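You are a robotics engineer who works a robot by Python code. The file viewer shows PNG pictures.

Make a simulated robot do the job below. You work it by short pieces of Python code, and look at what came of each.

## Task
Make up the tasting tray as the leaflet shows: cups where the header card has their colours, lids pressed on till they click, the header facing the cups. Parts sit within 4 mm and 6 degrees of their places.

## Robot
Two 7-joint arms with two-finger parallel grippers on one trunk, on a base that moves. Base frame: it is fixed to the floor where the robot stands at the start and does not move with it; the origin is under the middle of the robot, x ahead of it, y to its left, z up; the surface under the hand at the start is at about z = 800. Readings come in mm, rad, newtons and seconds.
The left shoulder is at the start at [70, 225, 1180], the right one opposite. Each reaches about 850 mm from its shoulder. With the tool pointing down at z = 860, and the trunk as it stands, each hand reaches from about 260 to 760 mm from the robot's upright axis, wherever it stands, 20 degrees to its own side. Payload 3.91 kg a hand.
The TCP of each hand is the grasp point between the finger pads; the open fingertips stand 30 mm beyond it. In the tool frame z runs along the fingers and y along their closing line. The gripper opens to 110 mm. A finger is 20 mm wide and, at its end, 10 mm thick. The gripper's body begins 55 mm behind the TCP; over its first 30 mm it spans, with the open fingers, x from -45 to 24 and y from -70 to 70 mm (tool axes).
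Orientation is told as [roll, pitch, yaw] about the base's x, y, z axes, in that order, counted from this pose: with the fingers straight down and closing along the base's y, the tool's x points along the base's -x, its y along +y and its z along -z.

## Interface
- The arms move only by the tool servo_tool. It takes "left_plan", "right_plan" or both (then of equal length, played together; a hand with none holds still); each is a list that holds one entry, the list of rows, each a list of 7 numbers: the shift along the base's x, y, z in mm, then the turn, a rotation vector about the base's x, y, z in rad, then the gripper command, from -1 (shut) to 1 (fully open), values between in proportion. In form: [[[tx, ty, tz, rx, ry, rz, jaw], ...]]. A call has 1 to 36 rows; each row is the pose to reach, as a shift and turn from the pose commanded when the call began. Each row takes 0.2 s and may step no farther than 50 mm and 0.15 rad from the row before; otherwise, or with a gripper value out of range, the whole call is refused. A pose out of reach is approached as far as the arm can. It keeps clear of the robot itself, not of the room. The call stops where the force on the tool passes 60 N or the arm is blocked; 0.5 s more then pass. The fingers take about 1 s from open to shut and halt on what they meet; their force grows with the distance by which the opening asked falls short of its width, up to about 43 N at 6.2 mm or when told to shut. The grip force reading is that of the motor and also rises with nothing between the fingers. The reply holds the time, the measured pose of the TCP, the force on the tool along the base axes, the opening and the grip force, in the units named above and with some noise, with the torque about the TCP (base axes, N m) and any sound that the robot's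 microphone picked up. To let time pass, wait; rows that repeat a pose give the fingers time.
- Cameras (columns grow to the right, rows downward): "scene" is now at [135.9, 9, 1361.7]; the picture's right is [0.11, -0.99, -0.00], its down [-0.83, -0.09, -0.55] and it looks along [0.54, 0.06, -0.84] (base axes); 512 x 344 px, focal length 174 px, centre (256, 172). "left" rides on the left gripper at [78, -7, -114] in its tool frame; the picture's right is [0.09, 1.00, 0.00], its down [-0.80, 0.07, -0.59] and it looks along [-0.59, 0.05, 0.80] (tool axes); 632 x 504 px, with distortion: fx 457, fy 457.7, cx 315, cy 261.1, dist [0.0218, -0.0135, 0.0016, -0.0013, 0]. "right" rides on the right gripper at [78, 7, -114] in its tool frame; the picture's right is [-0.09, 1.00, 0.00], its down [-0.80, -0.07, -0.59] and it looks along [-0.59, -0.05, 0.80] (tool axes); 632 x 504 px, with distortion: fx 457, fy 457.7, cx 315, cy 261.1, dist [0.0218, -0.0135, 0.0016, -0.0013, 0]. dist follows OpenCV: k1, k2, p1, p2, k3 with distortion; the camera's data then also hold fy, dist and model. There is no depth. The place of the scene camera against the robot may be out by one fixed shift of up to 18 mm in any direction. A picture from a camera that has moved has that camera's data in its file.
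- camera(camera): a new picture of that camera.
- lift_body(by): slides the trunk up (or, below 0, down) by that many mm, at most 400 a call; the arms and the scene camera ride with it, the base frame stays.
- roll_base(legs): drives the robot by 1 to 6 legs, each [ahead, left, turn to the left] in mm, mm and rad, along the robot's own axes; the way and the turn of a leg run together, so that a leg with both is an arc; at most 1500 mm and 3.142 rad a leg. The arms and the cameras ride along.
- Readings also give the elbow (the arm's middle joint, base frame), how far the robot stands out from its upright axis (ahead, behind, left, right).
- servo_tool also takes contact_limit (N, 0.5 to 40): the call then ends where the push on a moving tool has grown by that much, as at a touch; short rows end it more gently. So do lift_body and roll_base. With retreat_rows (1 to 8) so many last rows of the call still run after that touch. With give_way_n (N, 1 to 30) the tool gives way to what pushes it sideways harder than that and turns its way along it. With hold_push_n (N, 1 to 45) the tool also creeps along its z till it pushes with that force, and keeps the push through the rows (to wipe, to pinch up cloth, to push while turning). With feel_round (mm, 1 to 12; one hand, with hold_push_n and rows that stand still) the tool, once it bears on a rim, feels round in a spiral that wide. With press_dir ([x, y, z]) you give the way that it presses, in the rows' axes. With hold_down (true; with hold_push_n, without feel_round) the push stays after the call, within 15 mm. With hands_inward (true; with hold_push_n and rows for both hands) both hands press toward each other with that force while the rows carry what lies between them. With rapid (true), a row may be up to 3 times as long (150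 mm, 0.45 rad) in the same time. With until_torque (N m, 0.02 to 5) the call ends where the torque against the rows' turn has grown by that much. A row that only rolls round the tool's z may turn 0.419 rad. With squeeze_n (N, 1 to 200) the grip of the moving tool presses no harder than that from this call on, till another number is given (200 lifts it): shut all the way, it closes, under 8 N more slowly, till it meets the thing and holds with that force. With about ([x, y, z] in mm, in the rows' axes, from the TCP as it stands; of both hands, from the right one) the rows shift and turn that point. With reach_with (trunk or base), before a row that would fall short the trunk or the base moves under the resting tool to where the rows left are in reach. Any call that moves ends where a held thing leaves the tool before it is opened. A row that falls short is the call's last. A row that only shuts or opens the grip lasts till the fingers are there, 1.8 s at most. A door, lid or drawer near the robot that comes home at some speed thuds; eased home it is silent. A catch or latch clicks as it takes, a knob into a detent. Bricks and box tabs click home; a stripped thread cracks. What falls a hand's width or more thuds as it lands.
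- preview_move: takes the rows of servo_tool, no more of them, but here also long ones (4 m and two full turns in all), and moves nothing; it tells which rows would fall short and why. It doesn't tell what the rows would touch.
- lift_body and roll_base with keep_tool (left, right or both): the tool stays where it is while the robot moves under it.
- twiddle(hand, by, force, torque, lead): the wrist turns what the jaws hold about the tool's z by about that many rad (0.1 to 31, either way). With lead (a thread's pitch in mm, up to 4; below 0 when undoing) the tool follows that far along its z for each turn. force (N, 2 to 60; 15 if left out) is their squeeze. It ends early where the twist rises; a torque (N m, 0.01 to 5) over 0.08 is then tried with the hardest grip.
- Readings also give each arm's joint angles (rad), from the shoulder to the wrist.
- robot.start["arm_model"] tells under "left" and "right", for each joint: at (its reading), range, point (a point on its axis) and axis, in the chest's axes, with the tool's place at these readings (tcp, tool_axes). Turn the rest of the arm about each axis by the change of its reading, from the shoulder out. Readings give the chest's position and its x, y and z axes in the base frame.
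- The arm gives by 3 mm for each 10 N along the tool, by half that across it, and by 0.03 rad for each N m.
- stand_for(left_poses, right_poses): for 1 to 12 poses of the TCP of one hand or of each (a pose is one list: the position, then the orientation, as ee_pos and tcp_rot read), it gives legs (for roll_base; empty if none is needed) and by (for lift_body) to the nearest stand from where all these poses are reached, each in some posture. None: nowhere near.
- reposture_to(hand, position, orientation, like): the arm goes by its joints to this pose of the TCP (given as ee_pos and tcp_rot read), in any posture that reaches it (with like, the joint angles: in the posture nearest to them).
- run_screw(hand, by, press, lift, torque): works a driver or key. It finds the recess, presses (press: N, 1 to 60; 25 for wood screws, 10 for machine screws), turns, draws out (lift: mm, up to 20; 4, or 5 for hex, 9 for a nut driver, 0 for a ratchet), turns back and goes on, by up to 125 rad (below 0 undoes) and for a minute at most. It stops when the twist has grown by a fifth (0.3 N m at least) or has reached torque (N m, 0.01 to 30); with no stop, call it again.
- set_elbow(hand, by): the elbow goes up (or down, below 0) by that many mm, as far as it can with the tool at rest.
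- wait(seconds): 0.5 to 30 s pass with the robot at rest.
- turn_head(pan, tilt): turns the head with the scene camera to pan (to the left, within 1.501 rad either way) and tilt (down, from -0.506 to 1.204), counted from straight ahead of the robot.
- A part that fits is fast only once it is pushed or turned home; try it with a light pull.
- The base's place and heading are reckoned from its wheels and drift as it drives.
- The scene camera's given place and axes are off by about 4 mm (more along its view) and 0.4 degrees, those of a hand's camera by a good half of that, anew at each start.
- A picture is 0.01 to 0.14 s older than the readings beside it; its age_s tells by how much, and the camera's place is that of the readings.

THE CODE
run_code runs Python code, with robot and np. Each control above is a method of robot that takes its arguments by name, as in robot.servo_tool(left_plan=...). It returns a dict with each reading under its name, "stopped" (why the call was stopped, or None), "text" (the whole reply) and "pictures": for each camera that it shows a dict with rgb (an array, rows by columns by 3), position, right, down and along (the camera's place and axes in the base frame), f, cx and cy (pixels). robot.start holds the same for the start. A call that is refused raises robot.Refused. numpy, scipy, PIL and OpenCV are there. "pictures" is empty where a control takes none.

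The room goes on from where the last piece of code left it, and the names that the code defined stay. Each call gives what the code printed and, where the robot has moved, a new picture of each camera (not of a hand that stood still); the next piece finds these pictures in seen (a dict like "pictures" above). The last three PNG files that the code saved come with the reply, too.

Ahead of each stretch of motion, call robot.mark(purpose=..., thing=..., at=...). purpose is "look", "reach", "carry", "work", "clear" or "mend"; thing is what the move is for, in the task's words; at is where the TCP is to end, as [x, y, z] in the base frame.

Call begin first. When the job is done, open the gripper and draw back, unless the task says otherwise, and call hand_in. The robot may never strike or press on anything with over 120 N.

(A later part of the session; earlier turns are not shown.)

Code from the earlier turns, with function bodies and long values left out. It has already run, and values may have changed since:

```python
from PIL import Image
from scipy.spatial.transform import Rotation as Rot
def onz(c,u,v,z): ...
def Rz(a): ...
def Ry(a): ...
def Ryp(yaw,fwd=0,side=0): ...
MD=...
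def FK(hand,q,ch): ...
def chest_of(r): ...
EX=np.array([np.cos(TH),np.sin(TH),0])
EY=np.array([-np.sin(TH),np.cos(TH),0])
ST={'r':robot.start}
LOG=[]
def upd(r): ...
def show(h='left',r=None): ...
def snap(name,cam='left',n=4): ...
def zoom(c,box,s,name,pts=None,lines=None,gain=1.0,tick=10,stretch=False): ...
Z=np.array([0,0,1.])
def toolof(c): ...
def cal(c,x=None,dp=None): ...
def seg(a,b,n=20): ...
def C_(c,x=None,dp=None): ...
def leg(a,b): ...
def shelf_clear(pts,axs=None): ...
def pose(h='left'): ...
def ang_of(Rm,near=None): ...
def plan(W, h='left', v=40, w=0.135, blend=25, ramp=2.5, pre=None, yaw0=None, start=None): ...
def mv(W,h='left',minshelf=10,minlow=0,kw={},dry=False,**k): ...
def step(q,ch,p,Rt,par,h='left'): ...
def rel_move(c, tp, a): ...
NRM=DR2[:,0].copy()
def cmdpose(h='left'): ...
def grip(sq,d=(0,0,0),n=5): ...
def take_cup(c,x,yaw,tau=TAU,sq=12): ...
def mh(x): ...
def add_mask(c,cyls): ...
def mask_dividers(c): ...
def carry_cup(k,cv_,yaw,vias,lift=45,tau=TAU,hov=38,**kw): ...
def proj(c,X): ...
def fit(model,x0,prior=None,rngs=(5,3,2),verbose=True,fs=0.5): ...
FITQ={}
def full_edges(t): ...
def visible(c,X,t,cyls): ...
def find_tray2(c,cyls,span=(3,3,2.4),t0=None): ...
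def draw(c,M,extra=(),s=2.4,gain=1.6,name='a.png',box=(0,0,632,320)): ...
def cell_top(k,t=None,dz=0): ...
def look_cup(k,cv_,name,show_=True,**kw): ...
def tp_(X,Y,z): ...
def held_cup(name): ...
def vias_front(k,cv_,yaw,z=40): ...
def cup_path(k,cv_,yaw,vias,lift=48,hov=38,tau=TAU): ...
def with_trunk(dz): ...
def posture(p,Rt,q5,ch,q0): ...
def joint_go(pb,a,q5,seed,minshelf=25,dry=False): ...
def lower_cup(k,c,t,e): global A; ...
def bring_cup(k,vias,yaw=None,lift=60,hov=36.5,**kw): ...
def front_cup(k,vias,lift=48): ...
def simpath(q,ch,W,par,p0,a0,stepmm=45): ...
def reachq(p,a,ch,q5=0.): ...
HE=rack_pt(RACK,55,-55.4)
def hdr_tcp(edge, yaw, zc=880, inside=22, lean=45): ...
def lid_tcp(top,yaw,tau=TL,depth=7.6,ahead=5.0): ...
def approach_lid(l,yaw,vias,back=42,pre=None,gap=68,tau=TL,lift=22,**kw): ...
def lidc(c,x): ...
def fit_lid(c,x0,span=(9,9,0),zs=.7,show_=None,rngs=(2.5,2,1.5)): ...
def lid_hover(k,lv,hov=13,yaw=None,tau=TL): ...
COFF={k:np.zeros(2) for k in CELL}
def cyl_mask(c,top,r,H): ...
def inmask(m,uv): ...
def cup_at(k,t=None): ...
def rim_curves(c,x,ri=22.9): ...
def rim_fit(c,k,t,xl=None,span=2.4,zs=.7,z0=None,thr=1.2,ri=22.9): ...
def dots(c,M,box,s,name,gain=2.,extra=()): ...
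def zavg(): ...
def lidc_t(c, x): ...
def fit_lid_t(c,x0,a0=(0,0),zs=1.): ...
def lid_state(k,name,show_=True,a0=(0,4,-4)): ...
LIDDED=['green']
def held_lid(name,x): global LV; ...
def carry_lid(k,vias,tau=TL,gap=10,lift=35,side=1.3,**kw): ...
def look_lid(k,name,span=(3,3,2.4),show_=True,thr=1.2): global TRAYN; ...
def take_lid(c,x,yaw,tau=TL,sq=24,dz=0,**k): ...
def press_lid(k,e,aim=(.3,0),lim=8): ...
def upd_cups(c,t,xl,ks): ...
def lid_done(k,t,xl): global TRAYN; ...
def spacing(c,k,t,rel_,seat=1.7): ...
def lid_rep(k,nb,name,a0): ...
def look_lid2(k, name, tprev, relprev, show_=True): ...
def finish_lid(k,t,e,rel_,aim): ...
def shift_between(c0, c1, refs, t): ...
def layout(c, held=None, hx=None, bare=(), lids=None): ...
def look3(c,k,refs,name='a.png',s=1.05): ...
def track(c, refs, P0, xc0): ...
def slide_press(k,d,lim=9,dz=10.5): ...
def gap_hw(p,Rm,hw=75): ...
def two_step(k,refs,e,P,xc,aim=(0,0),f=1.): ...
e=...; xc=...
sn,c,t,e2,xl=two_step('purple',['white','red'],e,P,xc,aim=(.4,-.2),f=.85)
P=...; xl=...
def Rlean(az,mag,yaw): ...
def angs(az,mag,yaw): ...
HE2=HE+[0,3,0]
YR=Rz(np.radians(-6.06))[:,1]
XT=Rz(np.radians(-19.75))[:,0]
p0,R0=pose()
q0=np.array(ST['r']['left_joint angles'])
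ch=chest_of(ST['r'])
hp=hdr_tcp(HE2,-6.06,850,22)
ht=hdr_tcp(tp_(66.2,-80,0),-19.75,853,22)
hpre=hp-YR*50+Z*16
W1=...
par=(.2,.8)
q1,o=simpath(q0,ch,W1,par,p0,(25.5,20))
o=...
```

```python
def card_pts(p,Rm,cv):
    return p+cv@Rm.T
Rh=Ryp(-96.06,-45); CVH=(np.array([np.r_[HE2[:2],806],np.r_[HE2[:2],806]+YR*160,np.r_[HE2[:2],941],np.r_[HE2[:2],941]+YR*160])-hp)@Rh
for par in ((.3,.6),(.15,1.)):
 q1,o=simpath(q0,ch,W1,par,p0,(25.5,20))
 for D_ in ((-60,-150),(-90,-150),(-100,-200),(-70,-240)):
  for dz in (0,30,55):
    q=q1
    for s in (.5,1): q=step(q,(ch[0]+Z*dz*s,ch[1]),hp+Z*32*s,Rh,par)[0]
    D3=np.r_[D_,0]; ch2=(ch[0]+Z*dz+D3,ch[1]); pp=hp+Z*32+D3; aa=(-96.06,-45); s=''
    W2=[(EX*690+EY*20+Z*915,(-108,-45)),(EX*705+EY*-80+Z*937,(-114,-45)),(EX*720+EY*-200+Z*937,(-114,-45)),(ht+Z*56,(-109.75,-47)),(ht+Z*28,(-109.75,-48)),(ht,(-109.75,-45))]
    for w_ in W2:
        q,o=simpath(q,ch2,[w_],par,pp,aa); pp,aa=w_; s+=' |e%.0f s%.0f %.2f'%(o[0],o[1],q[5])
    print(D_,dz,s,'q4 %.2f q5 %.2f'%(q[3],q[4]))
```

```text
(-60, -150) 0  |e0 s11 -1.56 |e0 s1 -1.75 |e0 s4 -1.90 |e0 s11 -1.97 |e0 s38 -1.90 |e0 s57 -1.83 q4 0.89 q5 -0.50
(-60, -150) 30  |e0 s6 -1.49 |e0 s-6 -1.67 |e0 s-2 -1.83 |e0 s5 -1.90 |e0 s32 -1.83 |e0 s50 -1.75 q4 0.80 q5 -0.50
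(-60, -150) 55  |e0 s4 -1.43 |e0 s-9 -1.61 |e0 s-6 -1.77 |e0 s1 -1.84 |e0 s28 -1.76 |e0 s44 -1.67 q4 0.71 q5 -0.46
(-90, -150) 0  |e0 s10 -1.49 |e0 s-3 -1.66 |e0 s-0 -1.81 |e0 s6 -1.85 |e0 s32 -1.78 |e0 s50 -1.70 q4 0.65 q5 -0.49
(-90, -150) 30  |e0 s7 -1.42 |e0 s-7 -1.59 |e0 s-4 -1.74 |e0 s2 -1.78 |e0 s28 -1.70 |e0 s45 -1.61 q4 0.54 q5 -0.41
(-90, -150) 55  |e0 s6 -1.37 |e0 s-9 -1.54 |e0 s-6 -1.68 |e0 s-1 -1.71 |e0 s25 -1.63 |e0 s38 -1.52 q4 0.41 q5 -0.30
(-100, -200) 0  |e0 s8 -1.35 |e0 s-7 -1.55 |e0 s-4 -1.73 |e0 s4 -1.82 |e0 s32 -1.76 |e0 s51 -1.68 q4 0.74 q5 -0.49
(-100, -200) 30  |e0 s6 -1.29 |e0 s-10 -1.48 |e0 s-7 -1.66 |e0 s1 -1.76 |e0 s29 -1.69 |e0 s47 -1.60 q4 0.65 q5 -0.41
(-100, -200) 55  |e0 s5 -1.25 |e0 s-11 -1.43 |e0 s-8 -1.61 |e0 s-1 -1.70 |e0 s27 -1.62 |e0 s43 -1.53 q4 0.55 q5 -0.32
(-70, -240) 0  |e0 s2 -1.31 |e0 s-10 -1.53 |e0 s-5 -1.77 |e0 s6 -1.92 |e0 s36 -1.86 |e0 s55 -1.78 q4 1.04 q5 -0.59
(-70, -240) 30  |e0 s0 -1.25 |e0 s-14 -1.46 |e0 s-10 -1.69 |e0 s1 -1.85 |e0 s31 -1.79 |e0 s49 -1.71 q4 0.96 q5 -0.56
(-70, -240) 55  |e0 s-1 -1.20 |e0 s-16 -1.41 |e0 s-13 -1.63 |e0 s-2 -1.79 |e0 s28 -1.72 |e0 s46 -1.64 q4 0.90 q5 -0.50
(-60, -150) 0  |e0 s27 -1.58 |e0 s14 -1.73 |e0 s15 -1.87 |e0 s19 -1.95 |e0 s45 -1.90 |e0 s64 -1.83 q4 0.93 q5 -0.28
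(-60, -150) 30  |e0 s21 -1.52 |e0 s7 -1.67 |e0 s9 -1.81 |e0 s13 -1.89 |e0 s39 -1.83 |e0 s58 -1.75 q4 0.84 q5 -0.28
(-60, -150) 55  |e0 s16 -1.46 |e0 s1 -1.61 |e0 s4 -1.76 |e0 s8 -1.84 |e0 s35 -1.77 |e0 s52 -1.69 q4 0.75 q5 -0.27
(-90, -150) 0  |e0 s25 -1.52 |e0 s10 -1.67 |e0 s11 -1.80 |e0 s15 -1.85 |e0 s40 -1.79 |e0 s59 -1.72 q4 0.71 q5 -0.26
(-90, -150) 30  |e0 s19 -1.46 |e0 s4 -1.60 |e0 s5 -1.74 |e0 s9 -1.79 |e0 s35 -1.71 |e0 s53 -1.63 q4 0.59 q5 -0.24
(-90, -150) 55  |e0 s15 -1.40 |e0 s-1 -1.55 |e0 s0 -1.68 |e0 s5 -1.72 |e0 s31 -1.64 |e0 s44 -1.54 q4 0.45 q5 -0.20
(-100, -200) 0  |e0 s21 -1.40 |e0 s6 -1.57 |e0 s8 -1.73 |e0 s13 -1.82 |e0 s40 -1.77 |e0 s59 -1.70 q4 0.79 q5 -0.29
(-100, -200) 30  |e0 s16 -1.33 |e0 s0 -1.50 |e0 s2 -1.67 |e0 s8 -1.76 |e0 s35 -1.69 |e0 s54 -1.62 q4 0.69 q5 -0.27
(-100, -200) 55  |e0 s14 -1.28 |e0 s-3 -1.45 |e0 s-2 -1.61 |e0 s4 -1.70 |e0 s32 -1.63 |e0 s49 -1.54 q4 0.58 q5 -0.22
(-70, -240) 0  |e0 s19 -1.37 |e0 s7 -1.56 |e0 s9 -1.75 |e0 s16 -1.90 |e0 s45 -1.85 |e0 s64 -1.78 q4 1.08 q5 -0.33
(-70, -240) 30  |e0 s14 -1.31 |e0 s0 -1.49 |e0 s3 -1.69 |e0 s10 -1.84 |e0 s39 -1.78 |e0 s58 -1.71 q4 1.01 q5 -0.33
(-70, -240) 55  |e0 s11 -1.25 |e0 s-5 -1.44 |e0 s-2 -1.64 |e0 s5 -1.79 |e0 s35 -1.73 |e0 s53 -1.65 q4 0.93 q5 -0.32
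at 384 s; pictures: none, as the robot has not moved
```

```python
def trial(ln,D_,dz,par,verbose=True):
    hp=hdr_tcp(HE2,-6.06,850,22,ln); ht=hdr_tcp(tp_(66.2,-80,0),-19.75,853,22,ln); hpre=hp-YR*50+Z*16; Rh=Ryp(-96.06,-ln)
    W1=[(p0+Z*22,(25.5,20,0)),(np.array([630,-130,905]),angs(38,29,-8)),(np.array([610,30,905]),angs(60,ln-10,-52)),(hpre-YR*45-[12,0,-4],angs(80,ln-1,-90)),(hpre,(-96.06,-ln,0)),(hp,(-96.06,-ln,0))]
    q,o=simpath(q0,ch,W1,par,p0,(25.5,20)); s='pick e%.0f s%.0f q5 %.2f'%(o[0],o[1],q[4])
    for s_ in (.5,1): q=step(q,(ch[0]+Z*dz*s_,ch[1]),hp+Z*32*s_,Rh,par)[0]
    D3=np.r_[D_,0]; ch2=(ch[0]+Z*dz+D3,ch[1]); pp=hp+Z*32+D3; aa=(-96.06,-ln); zo=ht[2]+56
    W2=[(EX*690+EY*20+Z*(zo-22),(-108,-ln)),(EX*705+EY*-80+Z*zo,(-112,-ln)),(EX*720+EY*-200+Z*zo,(-112,-ln)),(ht+Z*56,(-109.75,-ln-2)),(ht+Z*28,(-109.75,-ln-3)),(ht,(-109.75,-ln))]
    for w_ in W2:
        q,o=simpath(q,ch2,[w_],par,pp,aa); pp,aa=w_; s+=' |e%.0f s%.0f %.2f'%(o[0],o[1],q[5])
    print(ln,D_,dz,s,'q4 %.2f q5 %.2f'%(q[3],q[4]))
for ln in (52,58):
  for D_ in ((0,0),(-60,-150),(-85,-140),(-100,-190)):
    for par in ((.3,.6),(.15,1.)): trial(ln,D_,0,par)
```

```text
52 (0, 0) 0 pick e0 s19 q5 -0.77 |e0 s20 -1.97 |e13 s42 -2.01 |e39 s50 -2.01 |e38 s41 -2.01 |e0 s62 -1.95 |e0 s76 -1.87 q4 0.49 q5 0.02
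52 (0, 0) 0 pick e0 s19 q5 -0.57 |e0 s40 -1.94 |e13 s46 -2.01 |e39 s50 -2.01 |e38 s41 -2.01 |e0 s62 -1.95 |e0 s76 -1.87 q4 0.49 q5 0.02
52 (-60, -150) 0 pick e0 s19 q5 -0.77 |e0 s21 -1.55 |e0 s11 -1.77 |e0 s15 -1.92 |e0 s23 -1.98 |e0 s50 -1.92 |e0 s68 -1.84 q4 0.82 q5 -0.49
52 (-60, -150) 0 pick e0 s19 q5 -0.57 |e0 s36 -1.57 |e0 s24 -1.75 |e0 s26 -1.90 |e0 s30 -1.97 |e0 s57 -1.91 |e0 s76 -1.84 q4 0.86 q5 -0.29
52 (-85, -140) 0 pick e0 s19 q5 -0.77 |e0 s22 -1.52 |e0 s10 -1.71 |e0 s13 -1.85 |e0 s19 -1.87 |e0 s45 -1.80 |e0 s62 -1.72 q4 0.55 q5 -0.45
52 (-85, -140) 0 pick e0 s19 q5 -0.57 |e0 s36 -1.54 |e0 s22 -1.71 |e0 s23 -1.84 |e0 s27 -1.87 |e0 s54 -1.81 |e0 s72 -1.73 q4 0.61 q5 -0.25
52 (-100, -190) 0 pick e0 s19 q5 -0.77 |e0 s21 -1.37 |e0 s7 -1.58 |e0 s11 -1.76 |e0 s18 -1.83 |e0 s47 -1.77 |e0 s64 -1.69 q4 0.65 q5 -0.43
52 (-100, -190) 0 pick e0 s19 q5 -0.57 |e0 s33 -1.41 |e0 s18 -1.59 |e0 s20 -1.76 |e0 s25 -1.83 |e0 s53 -1.77 |e0 s72 -1.70 q4 0.69 q5 -0.27
58 (0, 0) 0 pick e0 s19 q5 -0.77 |e0 s29 -1.99 |e20 s56 -2.01 |e46 s63 -2.01 |e41 s50 -2.01 |e0 s67 -1.91 |e1 s72 -1.75 q4 0.12 q5 0.00
58 (0, 0) 0 pick e0 s19 q5 -0.59 |e0 s45 -1.96 |e20 s57 -2.01 |e46 s63 -2.01 |e41 s50 -2.01 |e0 s67 -1.91 |e1 s72 -1.75 q4 0.12 q5 0.00
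58 (-60, -150) 0 pick e0 s19 q5 -0.77 |e0 s32 -1.56 |e0 s22 -1.77 |e0 s26 -1.93 |e0 s35 -1.99 |e0 s63 -1.93 |e0 s79 -1.85 q4 0.74 q5 -0.48
58 (-60, -150) 0 pick e0 s19 q5 -0.59 |e0 s46 -1.58 |e0 s34 -1.75 |e0 s36 -1.91 |e0 s42 -1.98 |e0 s70 -1.92 |e0 s87 -1.85 q4 0.78 q5 -0.29
58 (-85, -140) 0 pick e0 s19 q5 -0.77 |e0 s35 -1.53 |e0 s22 -1.72 |e0 s25 -1.86 |e0 s32 -1.87 |e0 s58 -1.79 |e0 s71 -1.70 q4 0.44 q5 -0.38
58 (-85, -140) 0 pick e0 s19 q5 -0.59 |e0 s46 -1.55 |e0 s32 -1.71 |e0 s34 -1.85 |e0 s39 -1.88 |e0 s66 -1.80 |e0 s80 -1.72 q4 0.49 q5 -0.23
58 (-100, -190) 0 pick e0 s19 q5 -0.77 |e0 s36 -1.38 |e0 s21 -1.59 |e0 s24 -1.76 |e0 s32 -1.84 |e0 s61 -1.77 |e0 s76 -1.69 q4 0.57 q5 -0.38
58 (-100, -190) 0 pick e0 s19 q5 -0.59 |e0 s44 -1.41 |e0 s29 -1.59 |e0 s31 -1.76 |e0 s37 -1.84 |e0 s66 -1.78 |e0 s83 -1.70 q4 0.60 q5 -0.26
at 384 s; pictures: none, as the robot has not moved
```

```python
LNH=56.; hp=hdr_tcp(HE2,-6.06,850,22,LNH); hpre=hp-YR*52+Z*18
robot.mark(purpose="clear", thing="lid on the purple cup", at=[703,-246,902])
p,Rm=cmdpose()
robot.mark(purpose="reach", thing="header card", at=[float(v) for v in hp])
W=[(p+Z*24,None),(np.array([640,-135,905]),angs(38,29,-8),52),(np.array([625,25,905]),angs(60,LNH-10,-52),46),(hpre-YR*45-[10,0,-4],angs(80,LNH-1,-90),40),(hpre,(-96.06,-LNH,0),40)]
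r=mv(W,pre=[57,57],blend=[10,60,60,20],start=(p,Rm),minlow=830)
if r:
    c=snap('pre_hdr','left',6)
    Cn=lambda E,zb=806,zt=940.7:[np.r_[E[:2],zb],np.r_[E[:2],zt],np.r_[E[:2],zt]+YR*160,np.r_[E[:2],zb]+YR*160]
    K=Cn(HE2); draw(c,[],[seg(K[0],K[1],10),seg(K[1],K[1]+YR*70,10),seg(K[0]+Z*15,K[3]+Z*15,10)],s=2)
```

```text
sim: err 0.0 shelf 17 wall 272 lowest 842 elbowz 936 self 91 q [-0.48  0.93  0.7   1.3  -0.63 -1.53 -0.92] rows 24
NOT RUN left hand would fall short: row 9, 10, 11, 12, 13, 14, 15, 16, 17, 18, 19, 20, 21, 22, 23, 24 (row 9: the arm would meet the robot's body; short by 21.0 mm and 0.105 rad; another posture of the arm reaches the last pose; with reach_with the robot looks for a place from which the rows are in reach) 
 [0. 0. 0. 0. 0. 0. 0. 0. 0. 0. 0. 0. 0. 0. 0. 0. 0. 0. 0. 0. 0. 0. 0. 0.] 
 [41. 41. 33. 17. 17. 18. 20. 22. 26. 29. 32. 38. 45. 51. 56. 59. 60. 60. 60. 54. 51. 47. 43. 42.] 
 [849. 849. 857. 872. 868. 864. 860. 857. 853. 850. 848. 846. 844. 843. 842. 843. 845. 848. 852. 856. 861. 866. 869. 870.]
at 384 s; pictures: scene
```

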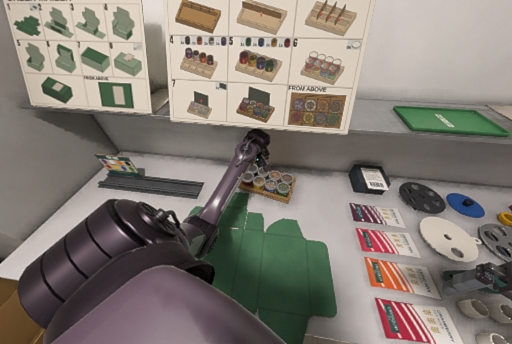

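```python
import re
for r_ in LOG:
    q_=r_['left_joint angles']; mm=re.search(r"turn about the tool's z of: (\[.*?\])",r_['text'])
    if q_[5]<-1.6: print(r_['time'],np.round(q_,2),mm.group(1) if mm else None,np.round(r_['chest position']))
m_=MD['left']; print(m_['p'].round(1) if hasattr(m_['p'],'round') else m_['p'],m_['tcp'])
pp,Rm,pts,axs=FK('left',q0,ch); print(((pts-pp)@Rm).round(1))
for q7 in np.arange(-3,3.01,.5):
    q_=q0.copy(); q_[6]=q7; pp,Rm,pts,axs=FK('left',q_,ch); f=pts[3]-pts[4]; f/=np.linalg.norm(f); print(q7,(Rm.T@f).round(2),end=' ; ')
```

```text
17.4 [ 0.72  0.29 -0.68  1.22 -0.42 -1.93 -0.96] [2.618, -0.524] [   4.   -1. 1249.]
19.6 [ 0.81  0.26 -0.81  0.92 -0.38 -1.7  -0.91] [2.967, -0.698] [   5.   -1. 1249.]
20.7 [ 0.82  0.26 -0.8   0.91 -0.38 -1.7  -0.91] [2.967, -0.698] [   5.   -1. 1249.]
22.4 [ 0.81  0.28 -0.7   1.06 -0.43 -1.83 -0.95] [2.967, -0.524] [   5.   -1. 1249.]
23.7 [ 0.66  0.41 -0.74  1.38 -0.08 -2.02 -1.15] [1.92, -0.524] [   5.   -1. 1249.]
25.2 [ 0.66  0.41 -0.74  1.38 -0.08 -2.02 -1.15] None [   5.   -1. 1250.]
28.7 [ 0.66  0.41 -0.74  1.38 -0.08 -2.02 -1.15] None [  -9. -318. 1251.]
31.1 [ 0.66  0.41 -0.74  1.38 -0.08 -2.02 -1.15] None [  -9. -318. 1251.]
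33.3 [ 0.65  0.4  -0.81  1.29 -0.01 -1.92 -1.14] None [  -9. -318. 1294.]
35.3 [ 0.71  0.41 -0.54  0.87  0.11 -1.95 -1.04] [3.142, -0.349] [  -8. -318. 1294.]
36.4 [ 0.72  0.39 -0.55  0.81  0.12 -1.9  -1.02] [2.967, -0.349] [  -8. -317. 1294.]
37.7 [ 0.72  0.38 -0.55  0.78  0.11 -1.88 -1.02] [2.967, -0.349] [  -8. -319. 1294.]
38.6 [ 0.72  0.39 -0.54  0.79  0.11 -1.89 -1.02] [2.967, -0.349] [  -8. -319. 1294.]
39.4 [ 0.73  0.38 -0.55  0.78  0.11 -1.88 -1.02] [2.967, -0.349] [  -9. -318. 1294.]
40.5 [ 0.73  0.38 -0.55  0.77  0.11 -1.87 -1.02] [2.967, -0.349] [  -7. -317. 1293.]
42.3 [ 0.74  0.35 -0.55  0.68  0.1  -1.82 -1.  ] [2.793, -0.524] [  -7. -317. 1293.]
44.8 [ 0.51  0.46 -0.61  1.14  0.07 -1.87 -1.04] [3.142, -0.349] [  -7. -317. 1293.]
45.3 [ 0.52  0.46 -0.61  1.13  0.07 -1.87 -1.04] [3.142, -0.349] [ -10. -319. 1295.]
53.8 [ 0.01  0.6   0.39  1.3   1.23 -1.69  0.44] [0.524, -2.793] [  -9. -316. 1293.]
130.9 [-0.21  0.24  0.56  2.   -0.99 -1.62  1.84] [1.222, -2.793] [ -10. -317. 1295.]
131.3 [-0.21  0.24  0.56  2.   -0.99 -1.62  1.84] None [ -10. -317. 1295.]
133.6 [-0.26  0.49  0.03  2.03  0.41 -1.61  0.88] None [ -10. -317. 1294.]
151.6 [ 0.19  0.46 -0.12  1.63  0.13 -1.6   1.1 ] [5.411, -2.967] [  -8. -317. 1294.]
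170.3 [ 0.27  0.43 -0.23  1.58 -0.02 -1.63  1.33] [1.92, -2.793] [  -7. -317. 1295.]
183.2 [ 0.13  0.48 -0.27  1.77  0.12 -1.69  1.3 ] [1.222, -2.618] [  -8. -318. 1295.]
185.4 [ 0.11  0.48 -0.31  1.7   0.14 -1.6   1.33] [5.585, -2.793] [  -8. -318. 1295.]
198.6 [ 0.02  0.47 -0.07  1.81 -0.   -1.64  1.26] [1.396, -2.793] [ -10. -318. 1295.]
247.6 [ 0.04  0.29  0.25  1.71 -0.06 -1.6   0.96] [5.061, -3.142] [ -55. -413. 1296.]
362.2 [ 0.    0.51  0.06  1.91  0.08 -1.69  1.07] [0.873, -2.793] [   0. -259. 1220.]
363.2 [-0.01  0.51  0.08  1.91  0.08 -1.67  1.06] [1.047, -2.793] [   0. -259. 1220.]
365.0 [-0.02  0.51  0.06  1.88  0.09 -1.63  1.08] [1.571, -2.793] [  -1. -260. 1221.]
381.6 [ 0.3   0.33  0.27  1.61 -0.19 -1.75  1.  ] [0.698, -3.142] [  -1. -261. 1221.]
382.7 [ 0.3   0.33  0.27  1.6  -0.18 -1.73  1.  ] [0.698, -3.142] [  -1. -261. 1221.]
384.4 [ 0.28  0.33  0.26  1.57 -0.18 -1.7   1.01] [0.873, -3.142] [  -1. -260. 1222.]
[[ 65.2 155.1   0.5]
 [ 65.2 225.1   0.5]
 [118.1 270.9  57.1]
 [256.2 364.5 186.1]
 [495.  207.9 177.1]
 [526.5 244.4 119.6]
 [526.9 244.4  64.6]] [528.  244.3 -70.3]
[[ 324.8  290.7 -483.1]
 [ 264.8  319.1 -461. ]
 [ 259.   309.9 -371.7]
 [ 232.1  273.8 -165.6]
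 [  39.8   63.  -180.5]
 [  -0.     0.1 -189.9]
 [   0.     0.  -134.9]]
-3.0 [-1.    0.03  0.05] ; -2.5 [-0.89 -0.45  0.05] ; -2.0 [-0.57 -0.82  0.05] ; -1.5 [-0.1  -0.99  0.05] ; -1.0 [ 0.38 -0.92  0.05] ; -0.5 [ 0.78 -0.62  0.05] ; 0.0 [ 0.98 -0.17  0.05] ; 0.5 [0.95 0.32 0.05] ; 1.0 [0.68 0.73 0.05] ; 1.5 [0.24 0.97 0.05] ; 2.0 [-0.25  0.97  0.05] ; 2.5 [-0.68  0.73  0.05] ; 3.0 [-0.95  0.31  0.05] ;
at 384 s; pictures: none, as the robot has not moved
```

```python
p,Rm=cmdpose()
W=[(p+Z*25,None),(np.array([655,-110,908]),angs(24,38,12),52),(np.array([650,30,908]),angs(36,50,-36),46),(np.array([655,140,902]),angs(62,55,-78),42),(hpre,(-96.06,-LNH,0),40)]
kw_=dict(pre=[57,57],blend=[10,60,50,40],start=(p,Rm))
rows,g=plan(W,'left',**kw_); q=q0.copy(); pf,Ra,_,_=FK('left',q,ch); Q=[]
for x_ in rows: q=step(q,ch,pf+x_[:3],Rot.from_rotvec(x_[3:6]).as_matrix()@Ra,(.2,.8))[0]; Q.append(q[4:])
print(np.round(Q,2).T)
r=mv(W,minlow=830,**kw_)
if r:
    c=snap('pre_hdr','left',6)
    Cn=lambda E,zb=806,zt=940.7:[np.r_[E[:2],zb],np.r_[E[:2],zt],np.r_[E[:2],zt]+YR*160,np.r_[E[:2],zb]+YR*160]
    K=Cn(HE2); draw(c,[],[seg(K[0],K[1],10),seg(K[1],K[1]+YR*70,10),seg(K[0]+Z*15,K[3]+Z*15,10)],s=2)
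```

```text
[[-0.17 -0.17 -0.17 -0.18 -0.21 -0.24 -0.28 -0.35 -0.42 -0.48 -0.52 -0.56 -0.59 -0.63 -0.68 -0.72 -0.77 -0.8  -0.82 -0.83 -0.85 -0.88 -0.9  -0.92 -0.9  -0.86 -0.83]
 [-1.69 -1.69 -1.71 -1.75 -1.72 -1.65 -1.59 -1.56 -1.55 -1.54 -1.51 -1.46 -1.41 -1.37 -1.34 -1.33 -1.33 -1.36 -1.38 -1.39 -1.4  -1.41 -1.44 -1.47 -1.49 -1.5  -1.51]
 [ 1.01  1.    1.    0.97  0.92  0.88  0.81  0.69  0.59  0.51  0.46  0.43  0.39  0.35  0.29  0.22  0.14  0.06 -0.01 -0.1  -0.19 -0.3  -0.42 -0.54 -0.64 -0.7  -0.73]]
sim: err 0.0 shelf 17 wall 272 lowest 840 elbowz 943 self 92 q [-0.47  0.95  0.7   1.28 -0.72 -1.52 -0.84] rows 27
left t 392.8 pos [669.1, 219.3, 892.8] rpy [ -0.7  56.1 -97. ] F [0.3, -0.2, -1.2] M [0.03, 0.0, 0.02] gap 40.6 0.1 stop None
   q [-0.43  1.07  0.59  1.18 -1.13 -1.42 -0.4 ] elbow [339.6, 98.6, 1094.0] J5z 1063 shelf 29 chest [-0.2, -258.4, 1220.3]
   !! ["left joints allow a turn about the tool's z of: [3.142, -6.283]"]
at 393 s; pictures: scene, left, a.png
```

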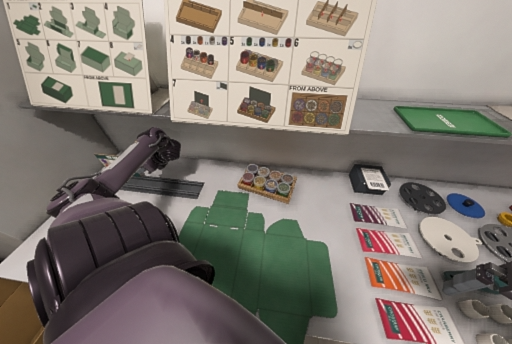

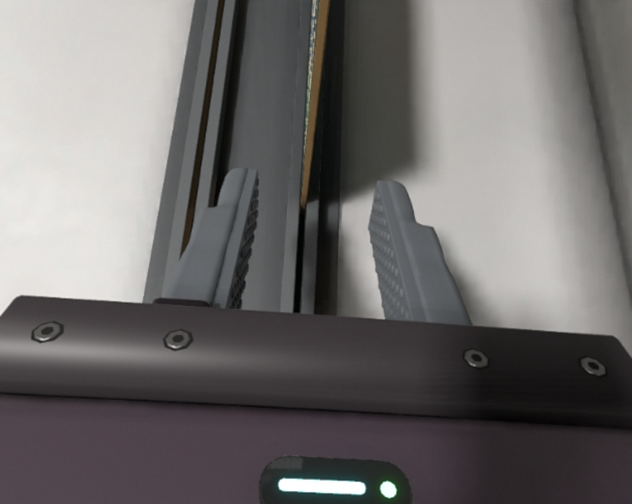

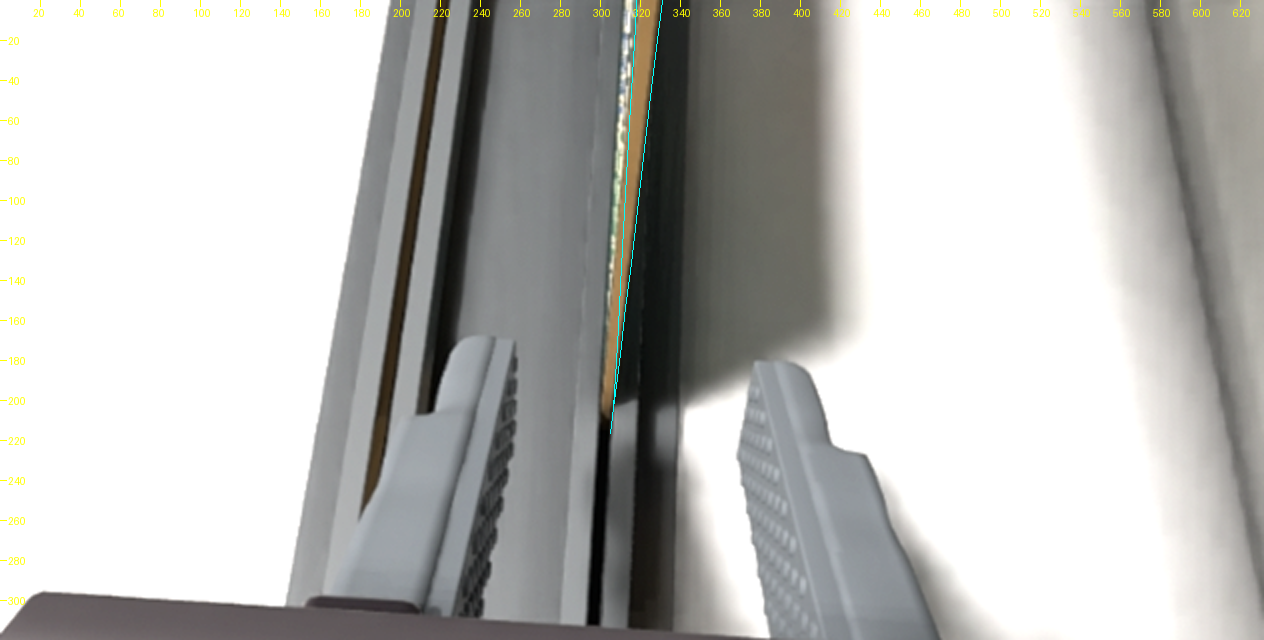

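```python
zoom(c,(275,150,345,230),12,'a.png',tick=10,gain=1.8,pts=proj(cal(c),np.array([np.r_[HE2[:2],806],np.r_[HE2[:2],821]])))
zoom(c,(285,0,355,80),12,'b.png',tick=10,gain=1.5)
ch=chest_of(ST['r']); q0=np.array(ST['r']['left_joint angles']); pf,Rf,_,_=FK('left',q0,ch)
for q5 in (-1.1,-.8,-.5,-.2,0,.2,.5):
    q,ep=posture(pf,Rf,q5,ch,q0); pp,Rm,pts,_=FK('left',q,ch); print(q5,q.round(2),ep.round(1),'elbow',pts[3].round(),'J5z %.0f shelf %.0f'%(pts[4][2],shelf_clear(pts)))
```

```text
-1.1 [-0.43  1.06  0.61  1.18 -1.1  -1.43 -0.44] 0.0 elbow [ 337.  101. 1089.] J5z 1061 shelf 31
-0.8 [-0.47  0.97  0.68  1.27 -0.8  -1.5  -0.76] 0.0 elbow [ 316.  101. 1071.] J5z 1048 shelf 48
-0.5 [-0.5   0.91  0.69  1.32 -0.5  -1.53 -1.04] 0.0 elbow [ 303.  101. 1060.] J5z 1034 shelf 65
-0.2 [-0.5   0.88  0.66  1.35 -0.2  -1.54 -1.3 ] 0.0 elbow [ 296.  100. 1054.] J5z 1018 shelf 82
0 [-0.5   0.87  0.63  1.36 -0.   -1.54 -1.47] 0.0 elbow [ 294.   98. 1050.] J5z 1008 shelf 93
0.2 [-0.48  0.86  0.59  1.35  0.2  -1.54 -1.64] 0.0 elbow [ 294.   95. 1047.] J5z 997 shelf 100
0.5 [-0.43  0.86  0.52  1.32  0.5  -1.53 -1.9 ] 0.0 elbow [ 299.   88. 1041.] J5z 982 shelf 100
at 393 s; pictures: a.png, b.png
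```

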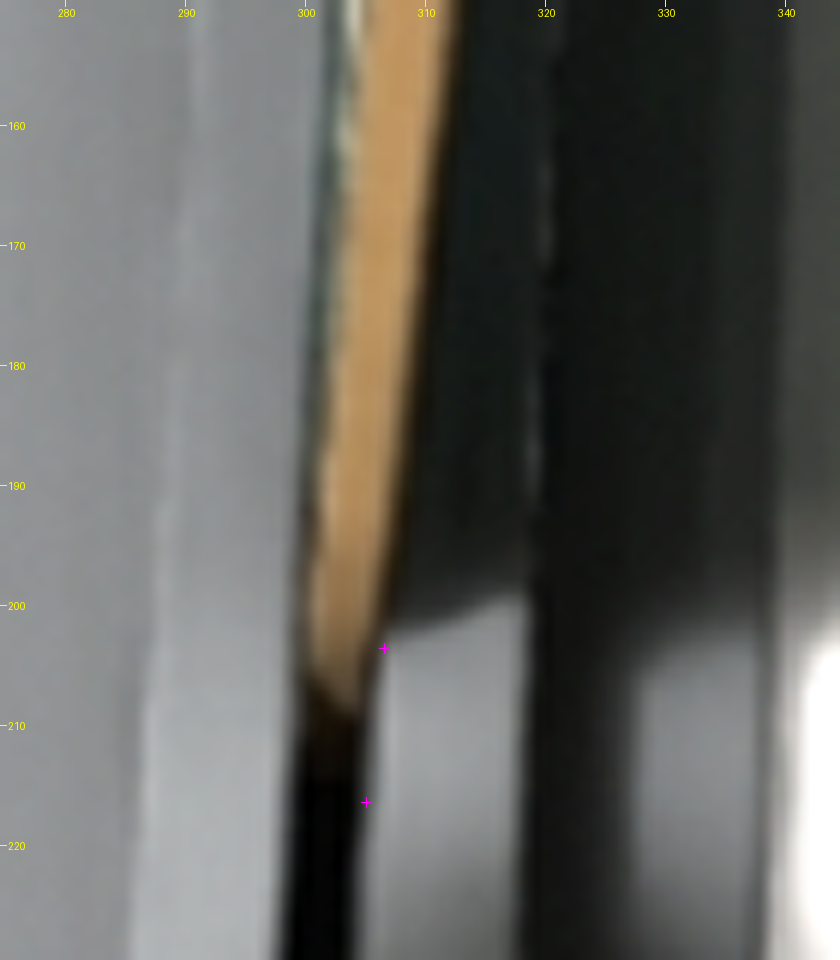

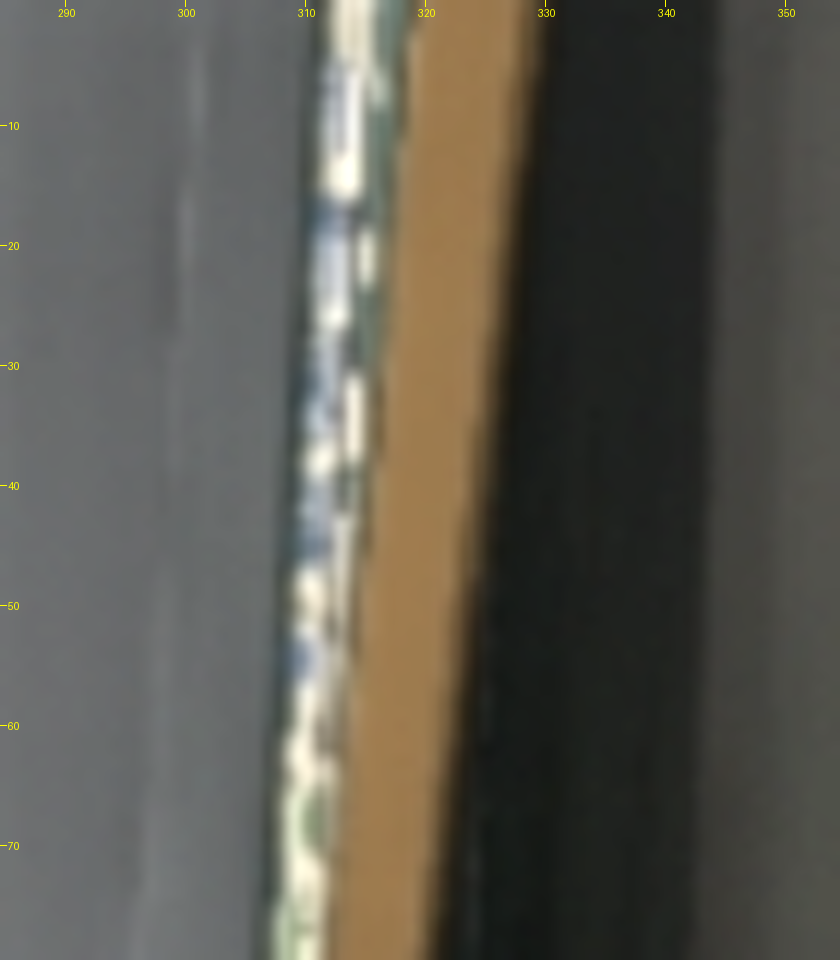

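```python
XR=Rz(np.radians(-6.06))[:,0]; c_pre=c
r=upd(robot.set_elbow(hand='left',by=-42)); show()
```

```text
left t 394.2 pos [669.3, 219.8, 892.5] rpy [ -1.   56.  -96.9] F [-0.4, 0.2, -0.2] M [-0.03, 0.04, 0.02] gap 40.6 0.1 stop None
   q [-0.5   0.89  0.67  1.34 -0.27 -1.53 -1.24] elbow [296.8, 97.5, 1054.0] J5z 1022 shelf 79 chest [-0.5, -258.4, 1220.8]
at 394 s; pictures: scene
```

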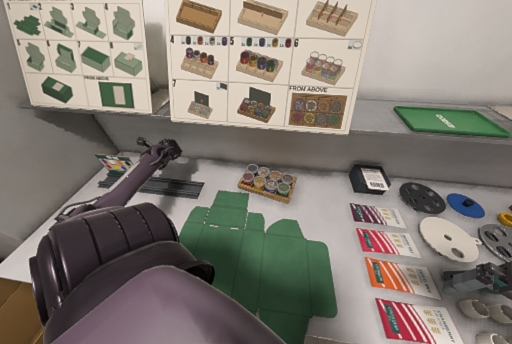

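```python
c=snap('pre_hdr2','left',8)
def edge_m(x):
    E=np.r_[HE2[:2],0]+XR*x[0]+YR*1.; L=lambda s:seg(E+XR*s+Z*824,E+XR*(s+x[1]*.09)+Z*914,24)
    return [(C_(c),L(-x[2]/2),dict(thr=4)),(C_(c),L(x[2]/2),dict(thr=4))]
x=fit(edge_m,[-1.6,0,3.],prior=lambda x:[(x[2]-3)/.3],rngs=(2.5,2,1.5)); print(x,FITQ)
zoom(c,(270,0,370,230),4,'a.png',tick=20,gain=1.6,lines=[proj(a,X) for a,X,_ in edge_m(x)])
p,Rm=pose(); print('pad normal',NRM,Rm@NRM,XR, Ryp(-96.06,-LNH)@NRM)
HE3=np.r_[HE2[:2],0]+XR*(x[0]+x[1]*.05)+YR*1.
```

```text
n [21, 24] 
rms [0.53 0.14]
[-0.83 -0.8   3.69] {'n': 45, 'med': 0.15798581744873252}
pad normal [-0.  1.  0.] [ 0.99 -0.11 -0.01] [ 0.99 -0.11 -0.  ] [ 0.99 -0.11 -0.  ]
at 394 s; pictures: a.png
```

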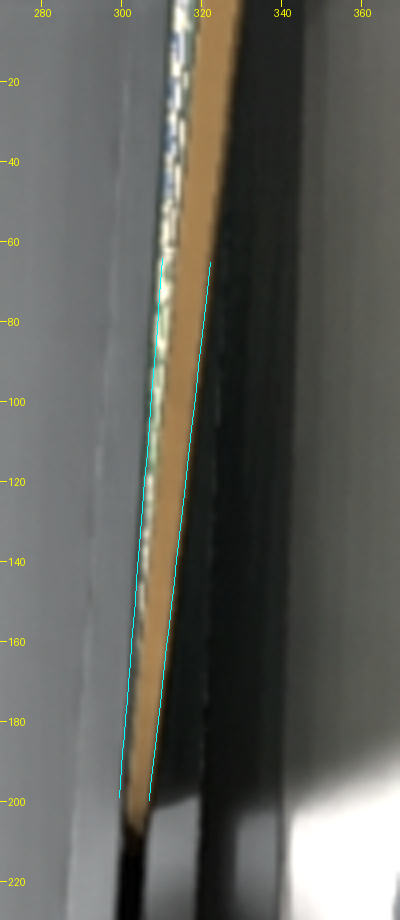

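```python
HE3=np.r_[HE2[:2],0]+XR*(-.55)+YR*1.
g,a=rel_move(c,hdr_tcp(HE3,-6.06,850,22,LNH),(-96.06,-LNH,0))
robot.mark(purpose="reach", thing="header card", at=[float(v) for v in g])
r=mv([(g,a,16)],v=16,minlow=830)
if r:
    c_open=snap('hdr_open','left',6); r=grip(200,n=2); c_grip=snap('hdr_grip','left',8)
    ims=[np.array(zoom(x_,(230,0,410,320),3,None,tick=20,gain=1.6)) for x_ in (c_open,c_grip)]; Image.fromarray(np.hstack(ims)).save('a.png')
```

```text
sim: err 0.0 shelf 78 wall 218 lowest 849 elbowz 1056 self 176 q [-0.52  0.93  0.67  1.17 -0.25 -1.37 -1.25] rows 7
left t 396.0 pos [670.0, 271.6, 873.5] rpy [ -0.1  56.1 -96.3] F [-0.3, -0.2, 0.0] M [-0.01, 0.01, 0.0] gap 15.5 0.1 stop None
   q [-0.52  0.93  0.67  1.17 -0.26 -1.37 -1.24] elbow [303.2, 101.0, 1068.2] J5z 1009 shelf 92 chest [-0.4, -258.3, 1220.7]
   !! ["left joints allow a turn about the tool's z of: [2.967, -6.283]"]
left t 396.7 pos [669.9, 271.7, 873.3] rpy [  0.3  56.1 -95.9] F [0.7, -0.6, 0.6] M [0.01, -0.04, 0.04] gap 2.0 42.8 stop None
   q [-0.52  0.93  0.67  1.17 -0.26 -1.37 -1.23] elbow [301.6, 106.1, 1066.6] J5z 1009 shelf 92 chest [-0.3, -258.3, 1220.7]
   !! ["left joints allow a turn about the tool's z of: [2.967, -6.283]"]
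at 397 s; pictures: scene, left, a.png
```

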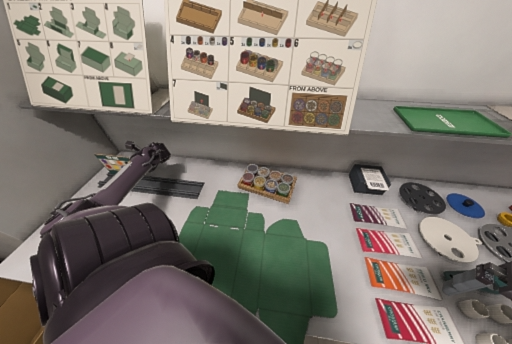

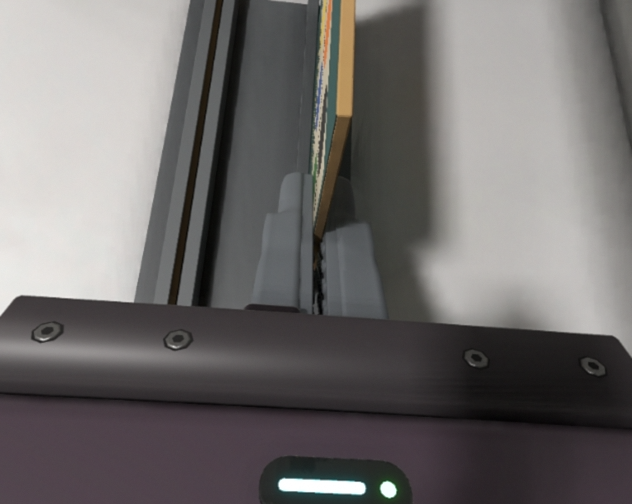

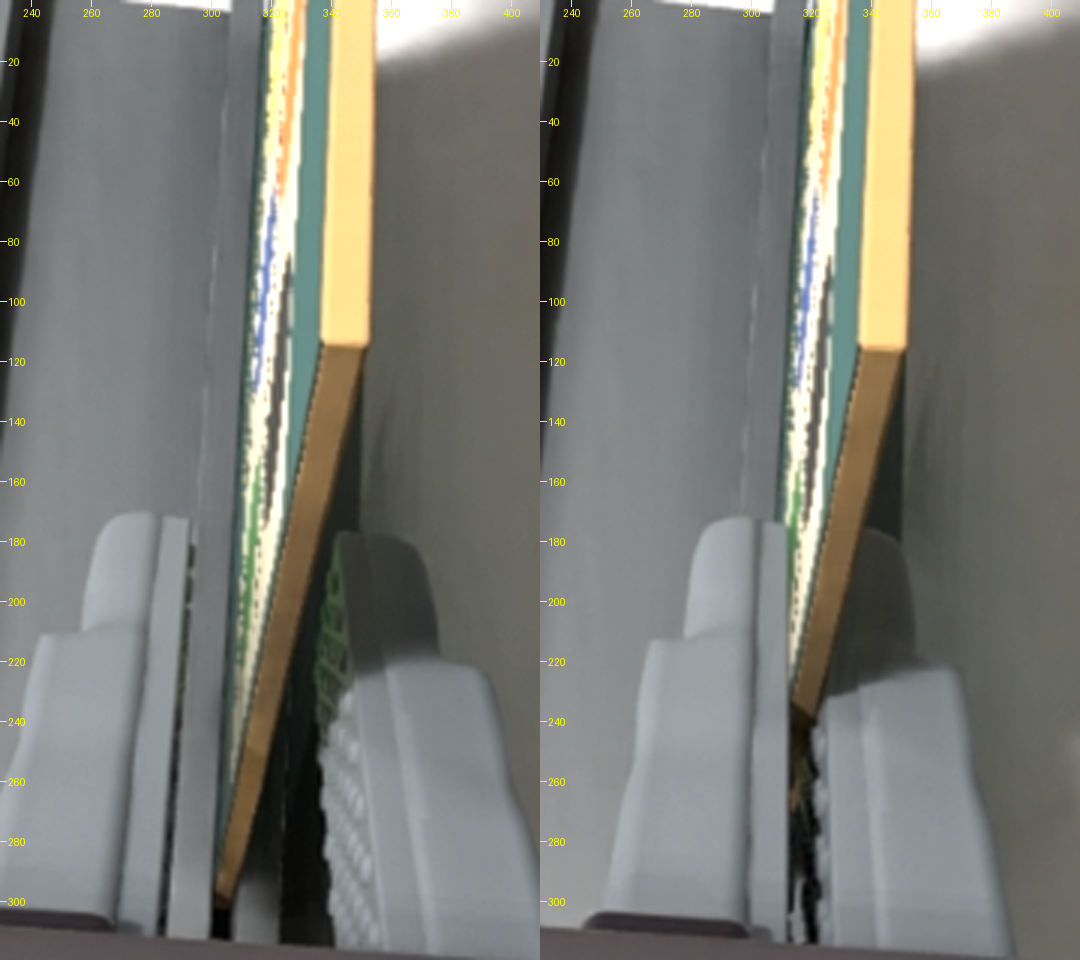

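```python
pg,Rg=toolof(c_grip); pa,Ra=pose()
tc=onz(cal(c_grip),343.6,115.6,940.7+pg[2]-pa[2]); print('top corner',tc,(tc-HE3)@YR,(tc-HE3)@XR,'tool',Rg.T@(tc-pg))
po,Ro=toolof(c_open); bc=onz(cal(c_open),303.5,302.5,806+po[2]-pa[2]); print('bottom corner',bc,(bc-HE3)@YR,'tool',Ro.T@(bc-po))
ht=hdr_tcp(tp_(66.2,-80,0),-19.75,853,22,LNH)
robot.mark(purpose="carry", thing="header card", at=[float(v) for v in ht])
r=mv([(pa+Z*38,None)],v=9,kw=dict(contact_limit=8))
c_up=snap('hdr_up','left',8); zoom(c_up,(270,0,390,200),5,'a.png',tick=10,gain=1.4)
```

```text
top corner [669.4  269.34 940.87] 0.6378228729391632 -3.3418672676570673 tool [ 54.09  -0.12 -40.04]
bottom corner [670.79 269.2  807.36] 0.6426650752407996 tool [-57.29   0.21  35.72]
sim: err 0.0 shelf 63 wall 220 lowest 849 elbowz 1065 self 178 q [-0.56  0.92  0.79  1.26 -0.28 -1.43 -1.3 ] rows 7
left t 398.9 pos [669.4, 271.5, 912.2] rpy [  0.3  56.  -96. ] F [0.2, 0.3, -0.3] M [-0.03, 0.03, -0.03] gap 2.0 43.5 stop None
   q [-0.56  0.92  0.8   1.26 -0.31 -1.44 -1.28] elbow [296.1, 107.7, 1066.4] J5z 1042 shelf 62 chest [-0.3, -258.2, 1220.7]
   !! ["left joints allow a turn about the tool's z of: [2.967, -6.283]"]
at 399 s; pictures: scene, left, a.png
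```

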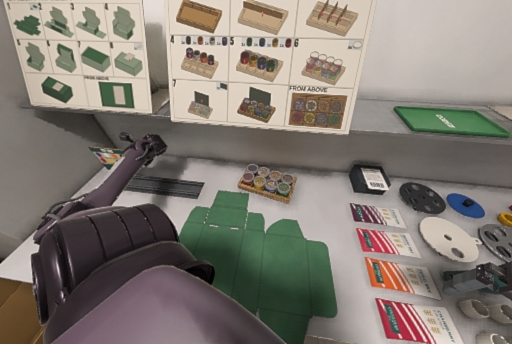

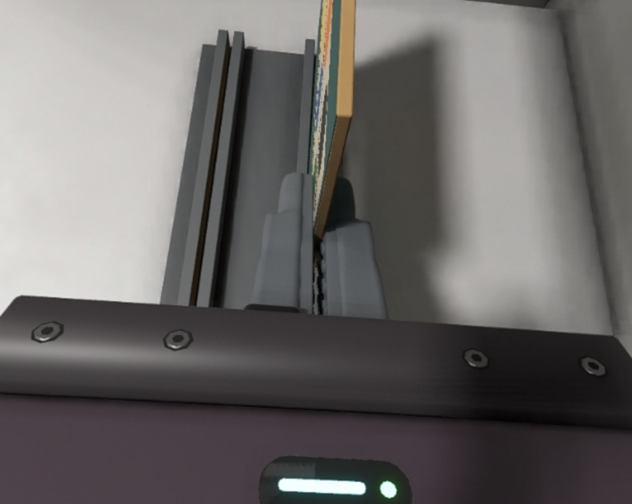

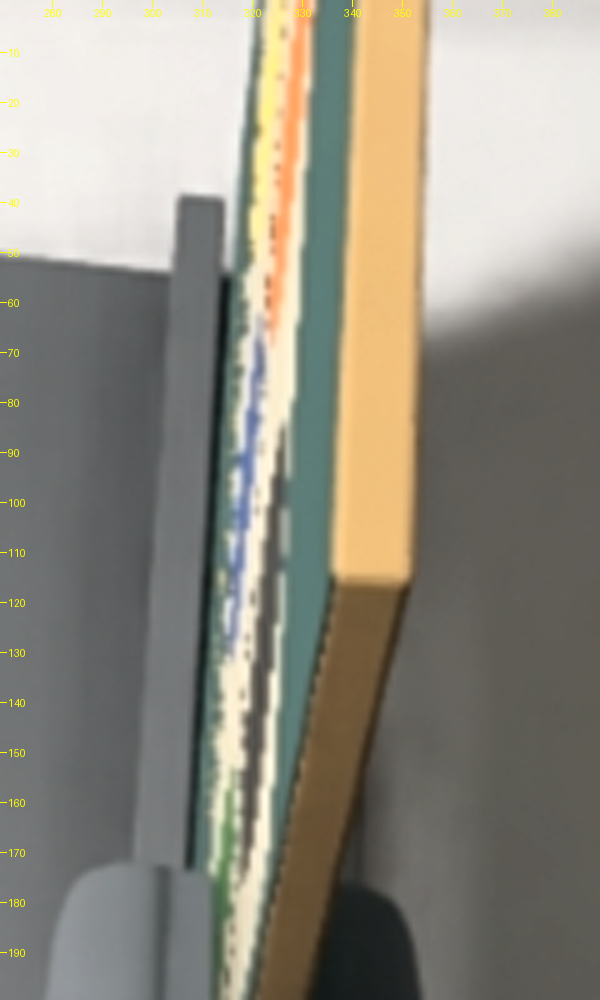

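```python
ch=chest_of(ST['r']); q0=np.array(ST['r']['left_joint angles']); pa,Ra=pose(); D3=np.array([-85,-170,0.]); zo=ht[2]+61
W2=[(EX*685+EY*20+Z*(zo-14),(-107,-LNH,0)),(EX*705+EY*-80+Z*zo,(-111,-LNH,0)),(EX*722+EY*-200+Z*zo,(-111,-LNH,0)),(ht+Z*61,(-109.75,-LNH-1,0))]
for par in ((.3,.6),(.15,1.)):
    q,o=simpath(q0,(ch[0]+D3,ch[1]),W2,par,pa+D3,(-96,-LNH)); print(o.round(),q.round(2))
a_=np.array(ST['r']['robot x, y, heading'],float); l_=leg(a_,a_+D3); print(l_)
if o[0]<1 and o[1]>20:
    r=upd(robot.roll_base(legs=[l_])); show(); print(r['robot x, y, heading'])
    if not r['stopped']:
        r=mv(W2,v=34,blend=[60,60,60],minshelf=18)
        if r: c=snap('hov_hdr','left',8)
```

```text
[   0.   33.  428.  890. 1057.  135.] [ 0.9   0.6  -0.68  0.88 -0.22 -1.91 -1.09]
[   0.   32.  428.  890. 1057.  135.] [ 0.9   0.6  -0.68  0.88 -0.22 -1.91 -1.08]
[46.719543445676344, -184.23431889913337, 0.0]
left t 401.1 pos [585.6, 103.8, 911.3] rpy [  0.1  56.1 -95.7] F [0.2, 0.1, -0.7] M [-0.06, -0.01, 0.0] gap 2.0 43.4 stop None
   q [-0.56  0.92  0.8   1.26 -0.31 -1.44 -1.28] elbow [212.9, -61.2, 1069.5] J5z 1043 shelf 89 chest [-84.9, -427.5, 1220.8]
[-89.2, -428.9, -0.706]
sim: err 0.0 shelf 34 wall 402 lowest 886 elbowz 1053 self 138 q [ 0.88  0.61 -0.66  0.93 -0.22 -1.92 -1.08] rows 19
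left t 405.8 pos [687.3, -407.2, 939.6] rpy [  -0.1   56.7 -110. ] F [0.3, -0.4, -1.1] M [-0.02, -0.02, 0.0] gap 2.0 43.0 stop None
   q [ 0.86  0.61 -0.62  0.96 -0.29 -1.94 -1.04] elbow [372.8, -308.1, 1067.8] J5z 1060 shelf 32 chest [-82.6, -431.4, 1220.6]
   !! ["left joints allow a turn about the tool's z of: [2.967, -0.524]"]
at 406 s; pictures: scene, right, left
```

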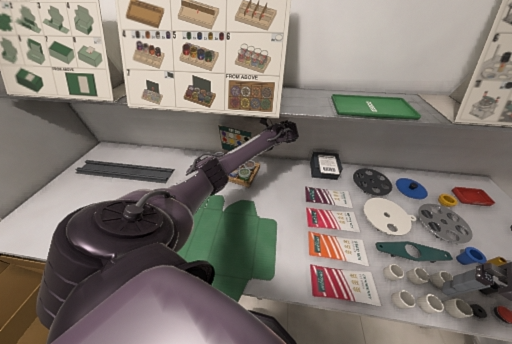

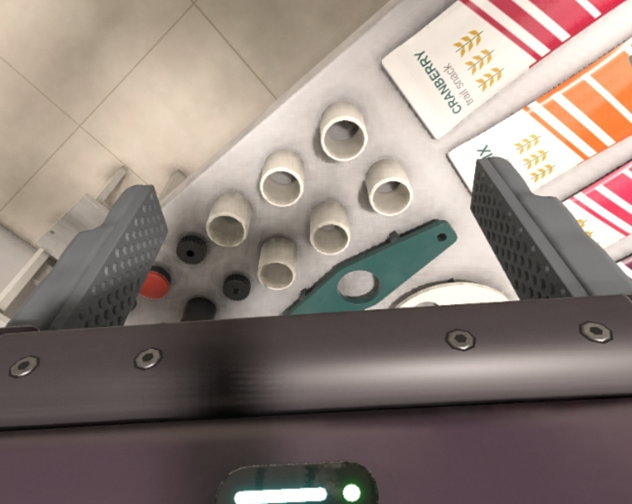

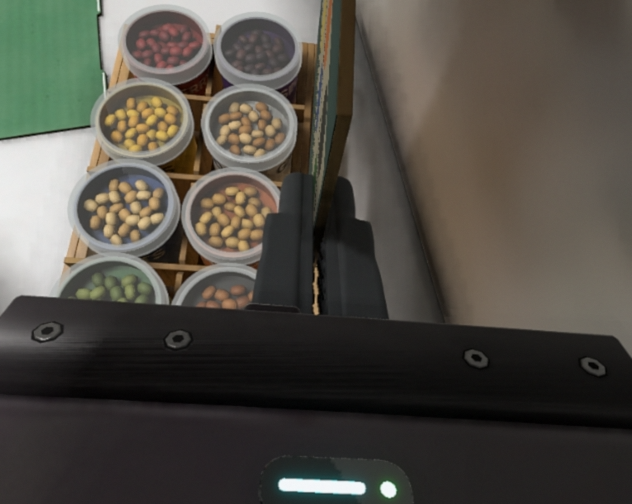

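```python
zoom(c,(50,0,390,320),3.2,'a.png',tick=20,gain=2.0)
zoom(c,(270,20,350,180),7,'b.png',tick=10,gain=3.0)
```

```text
at 406 s; pictures: a.png, b.png
```

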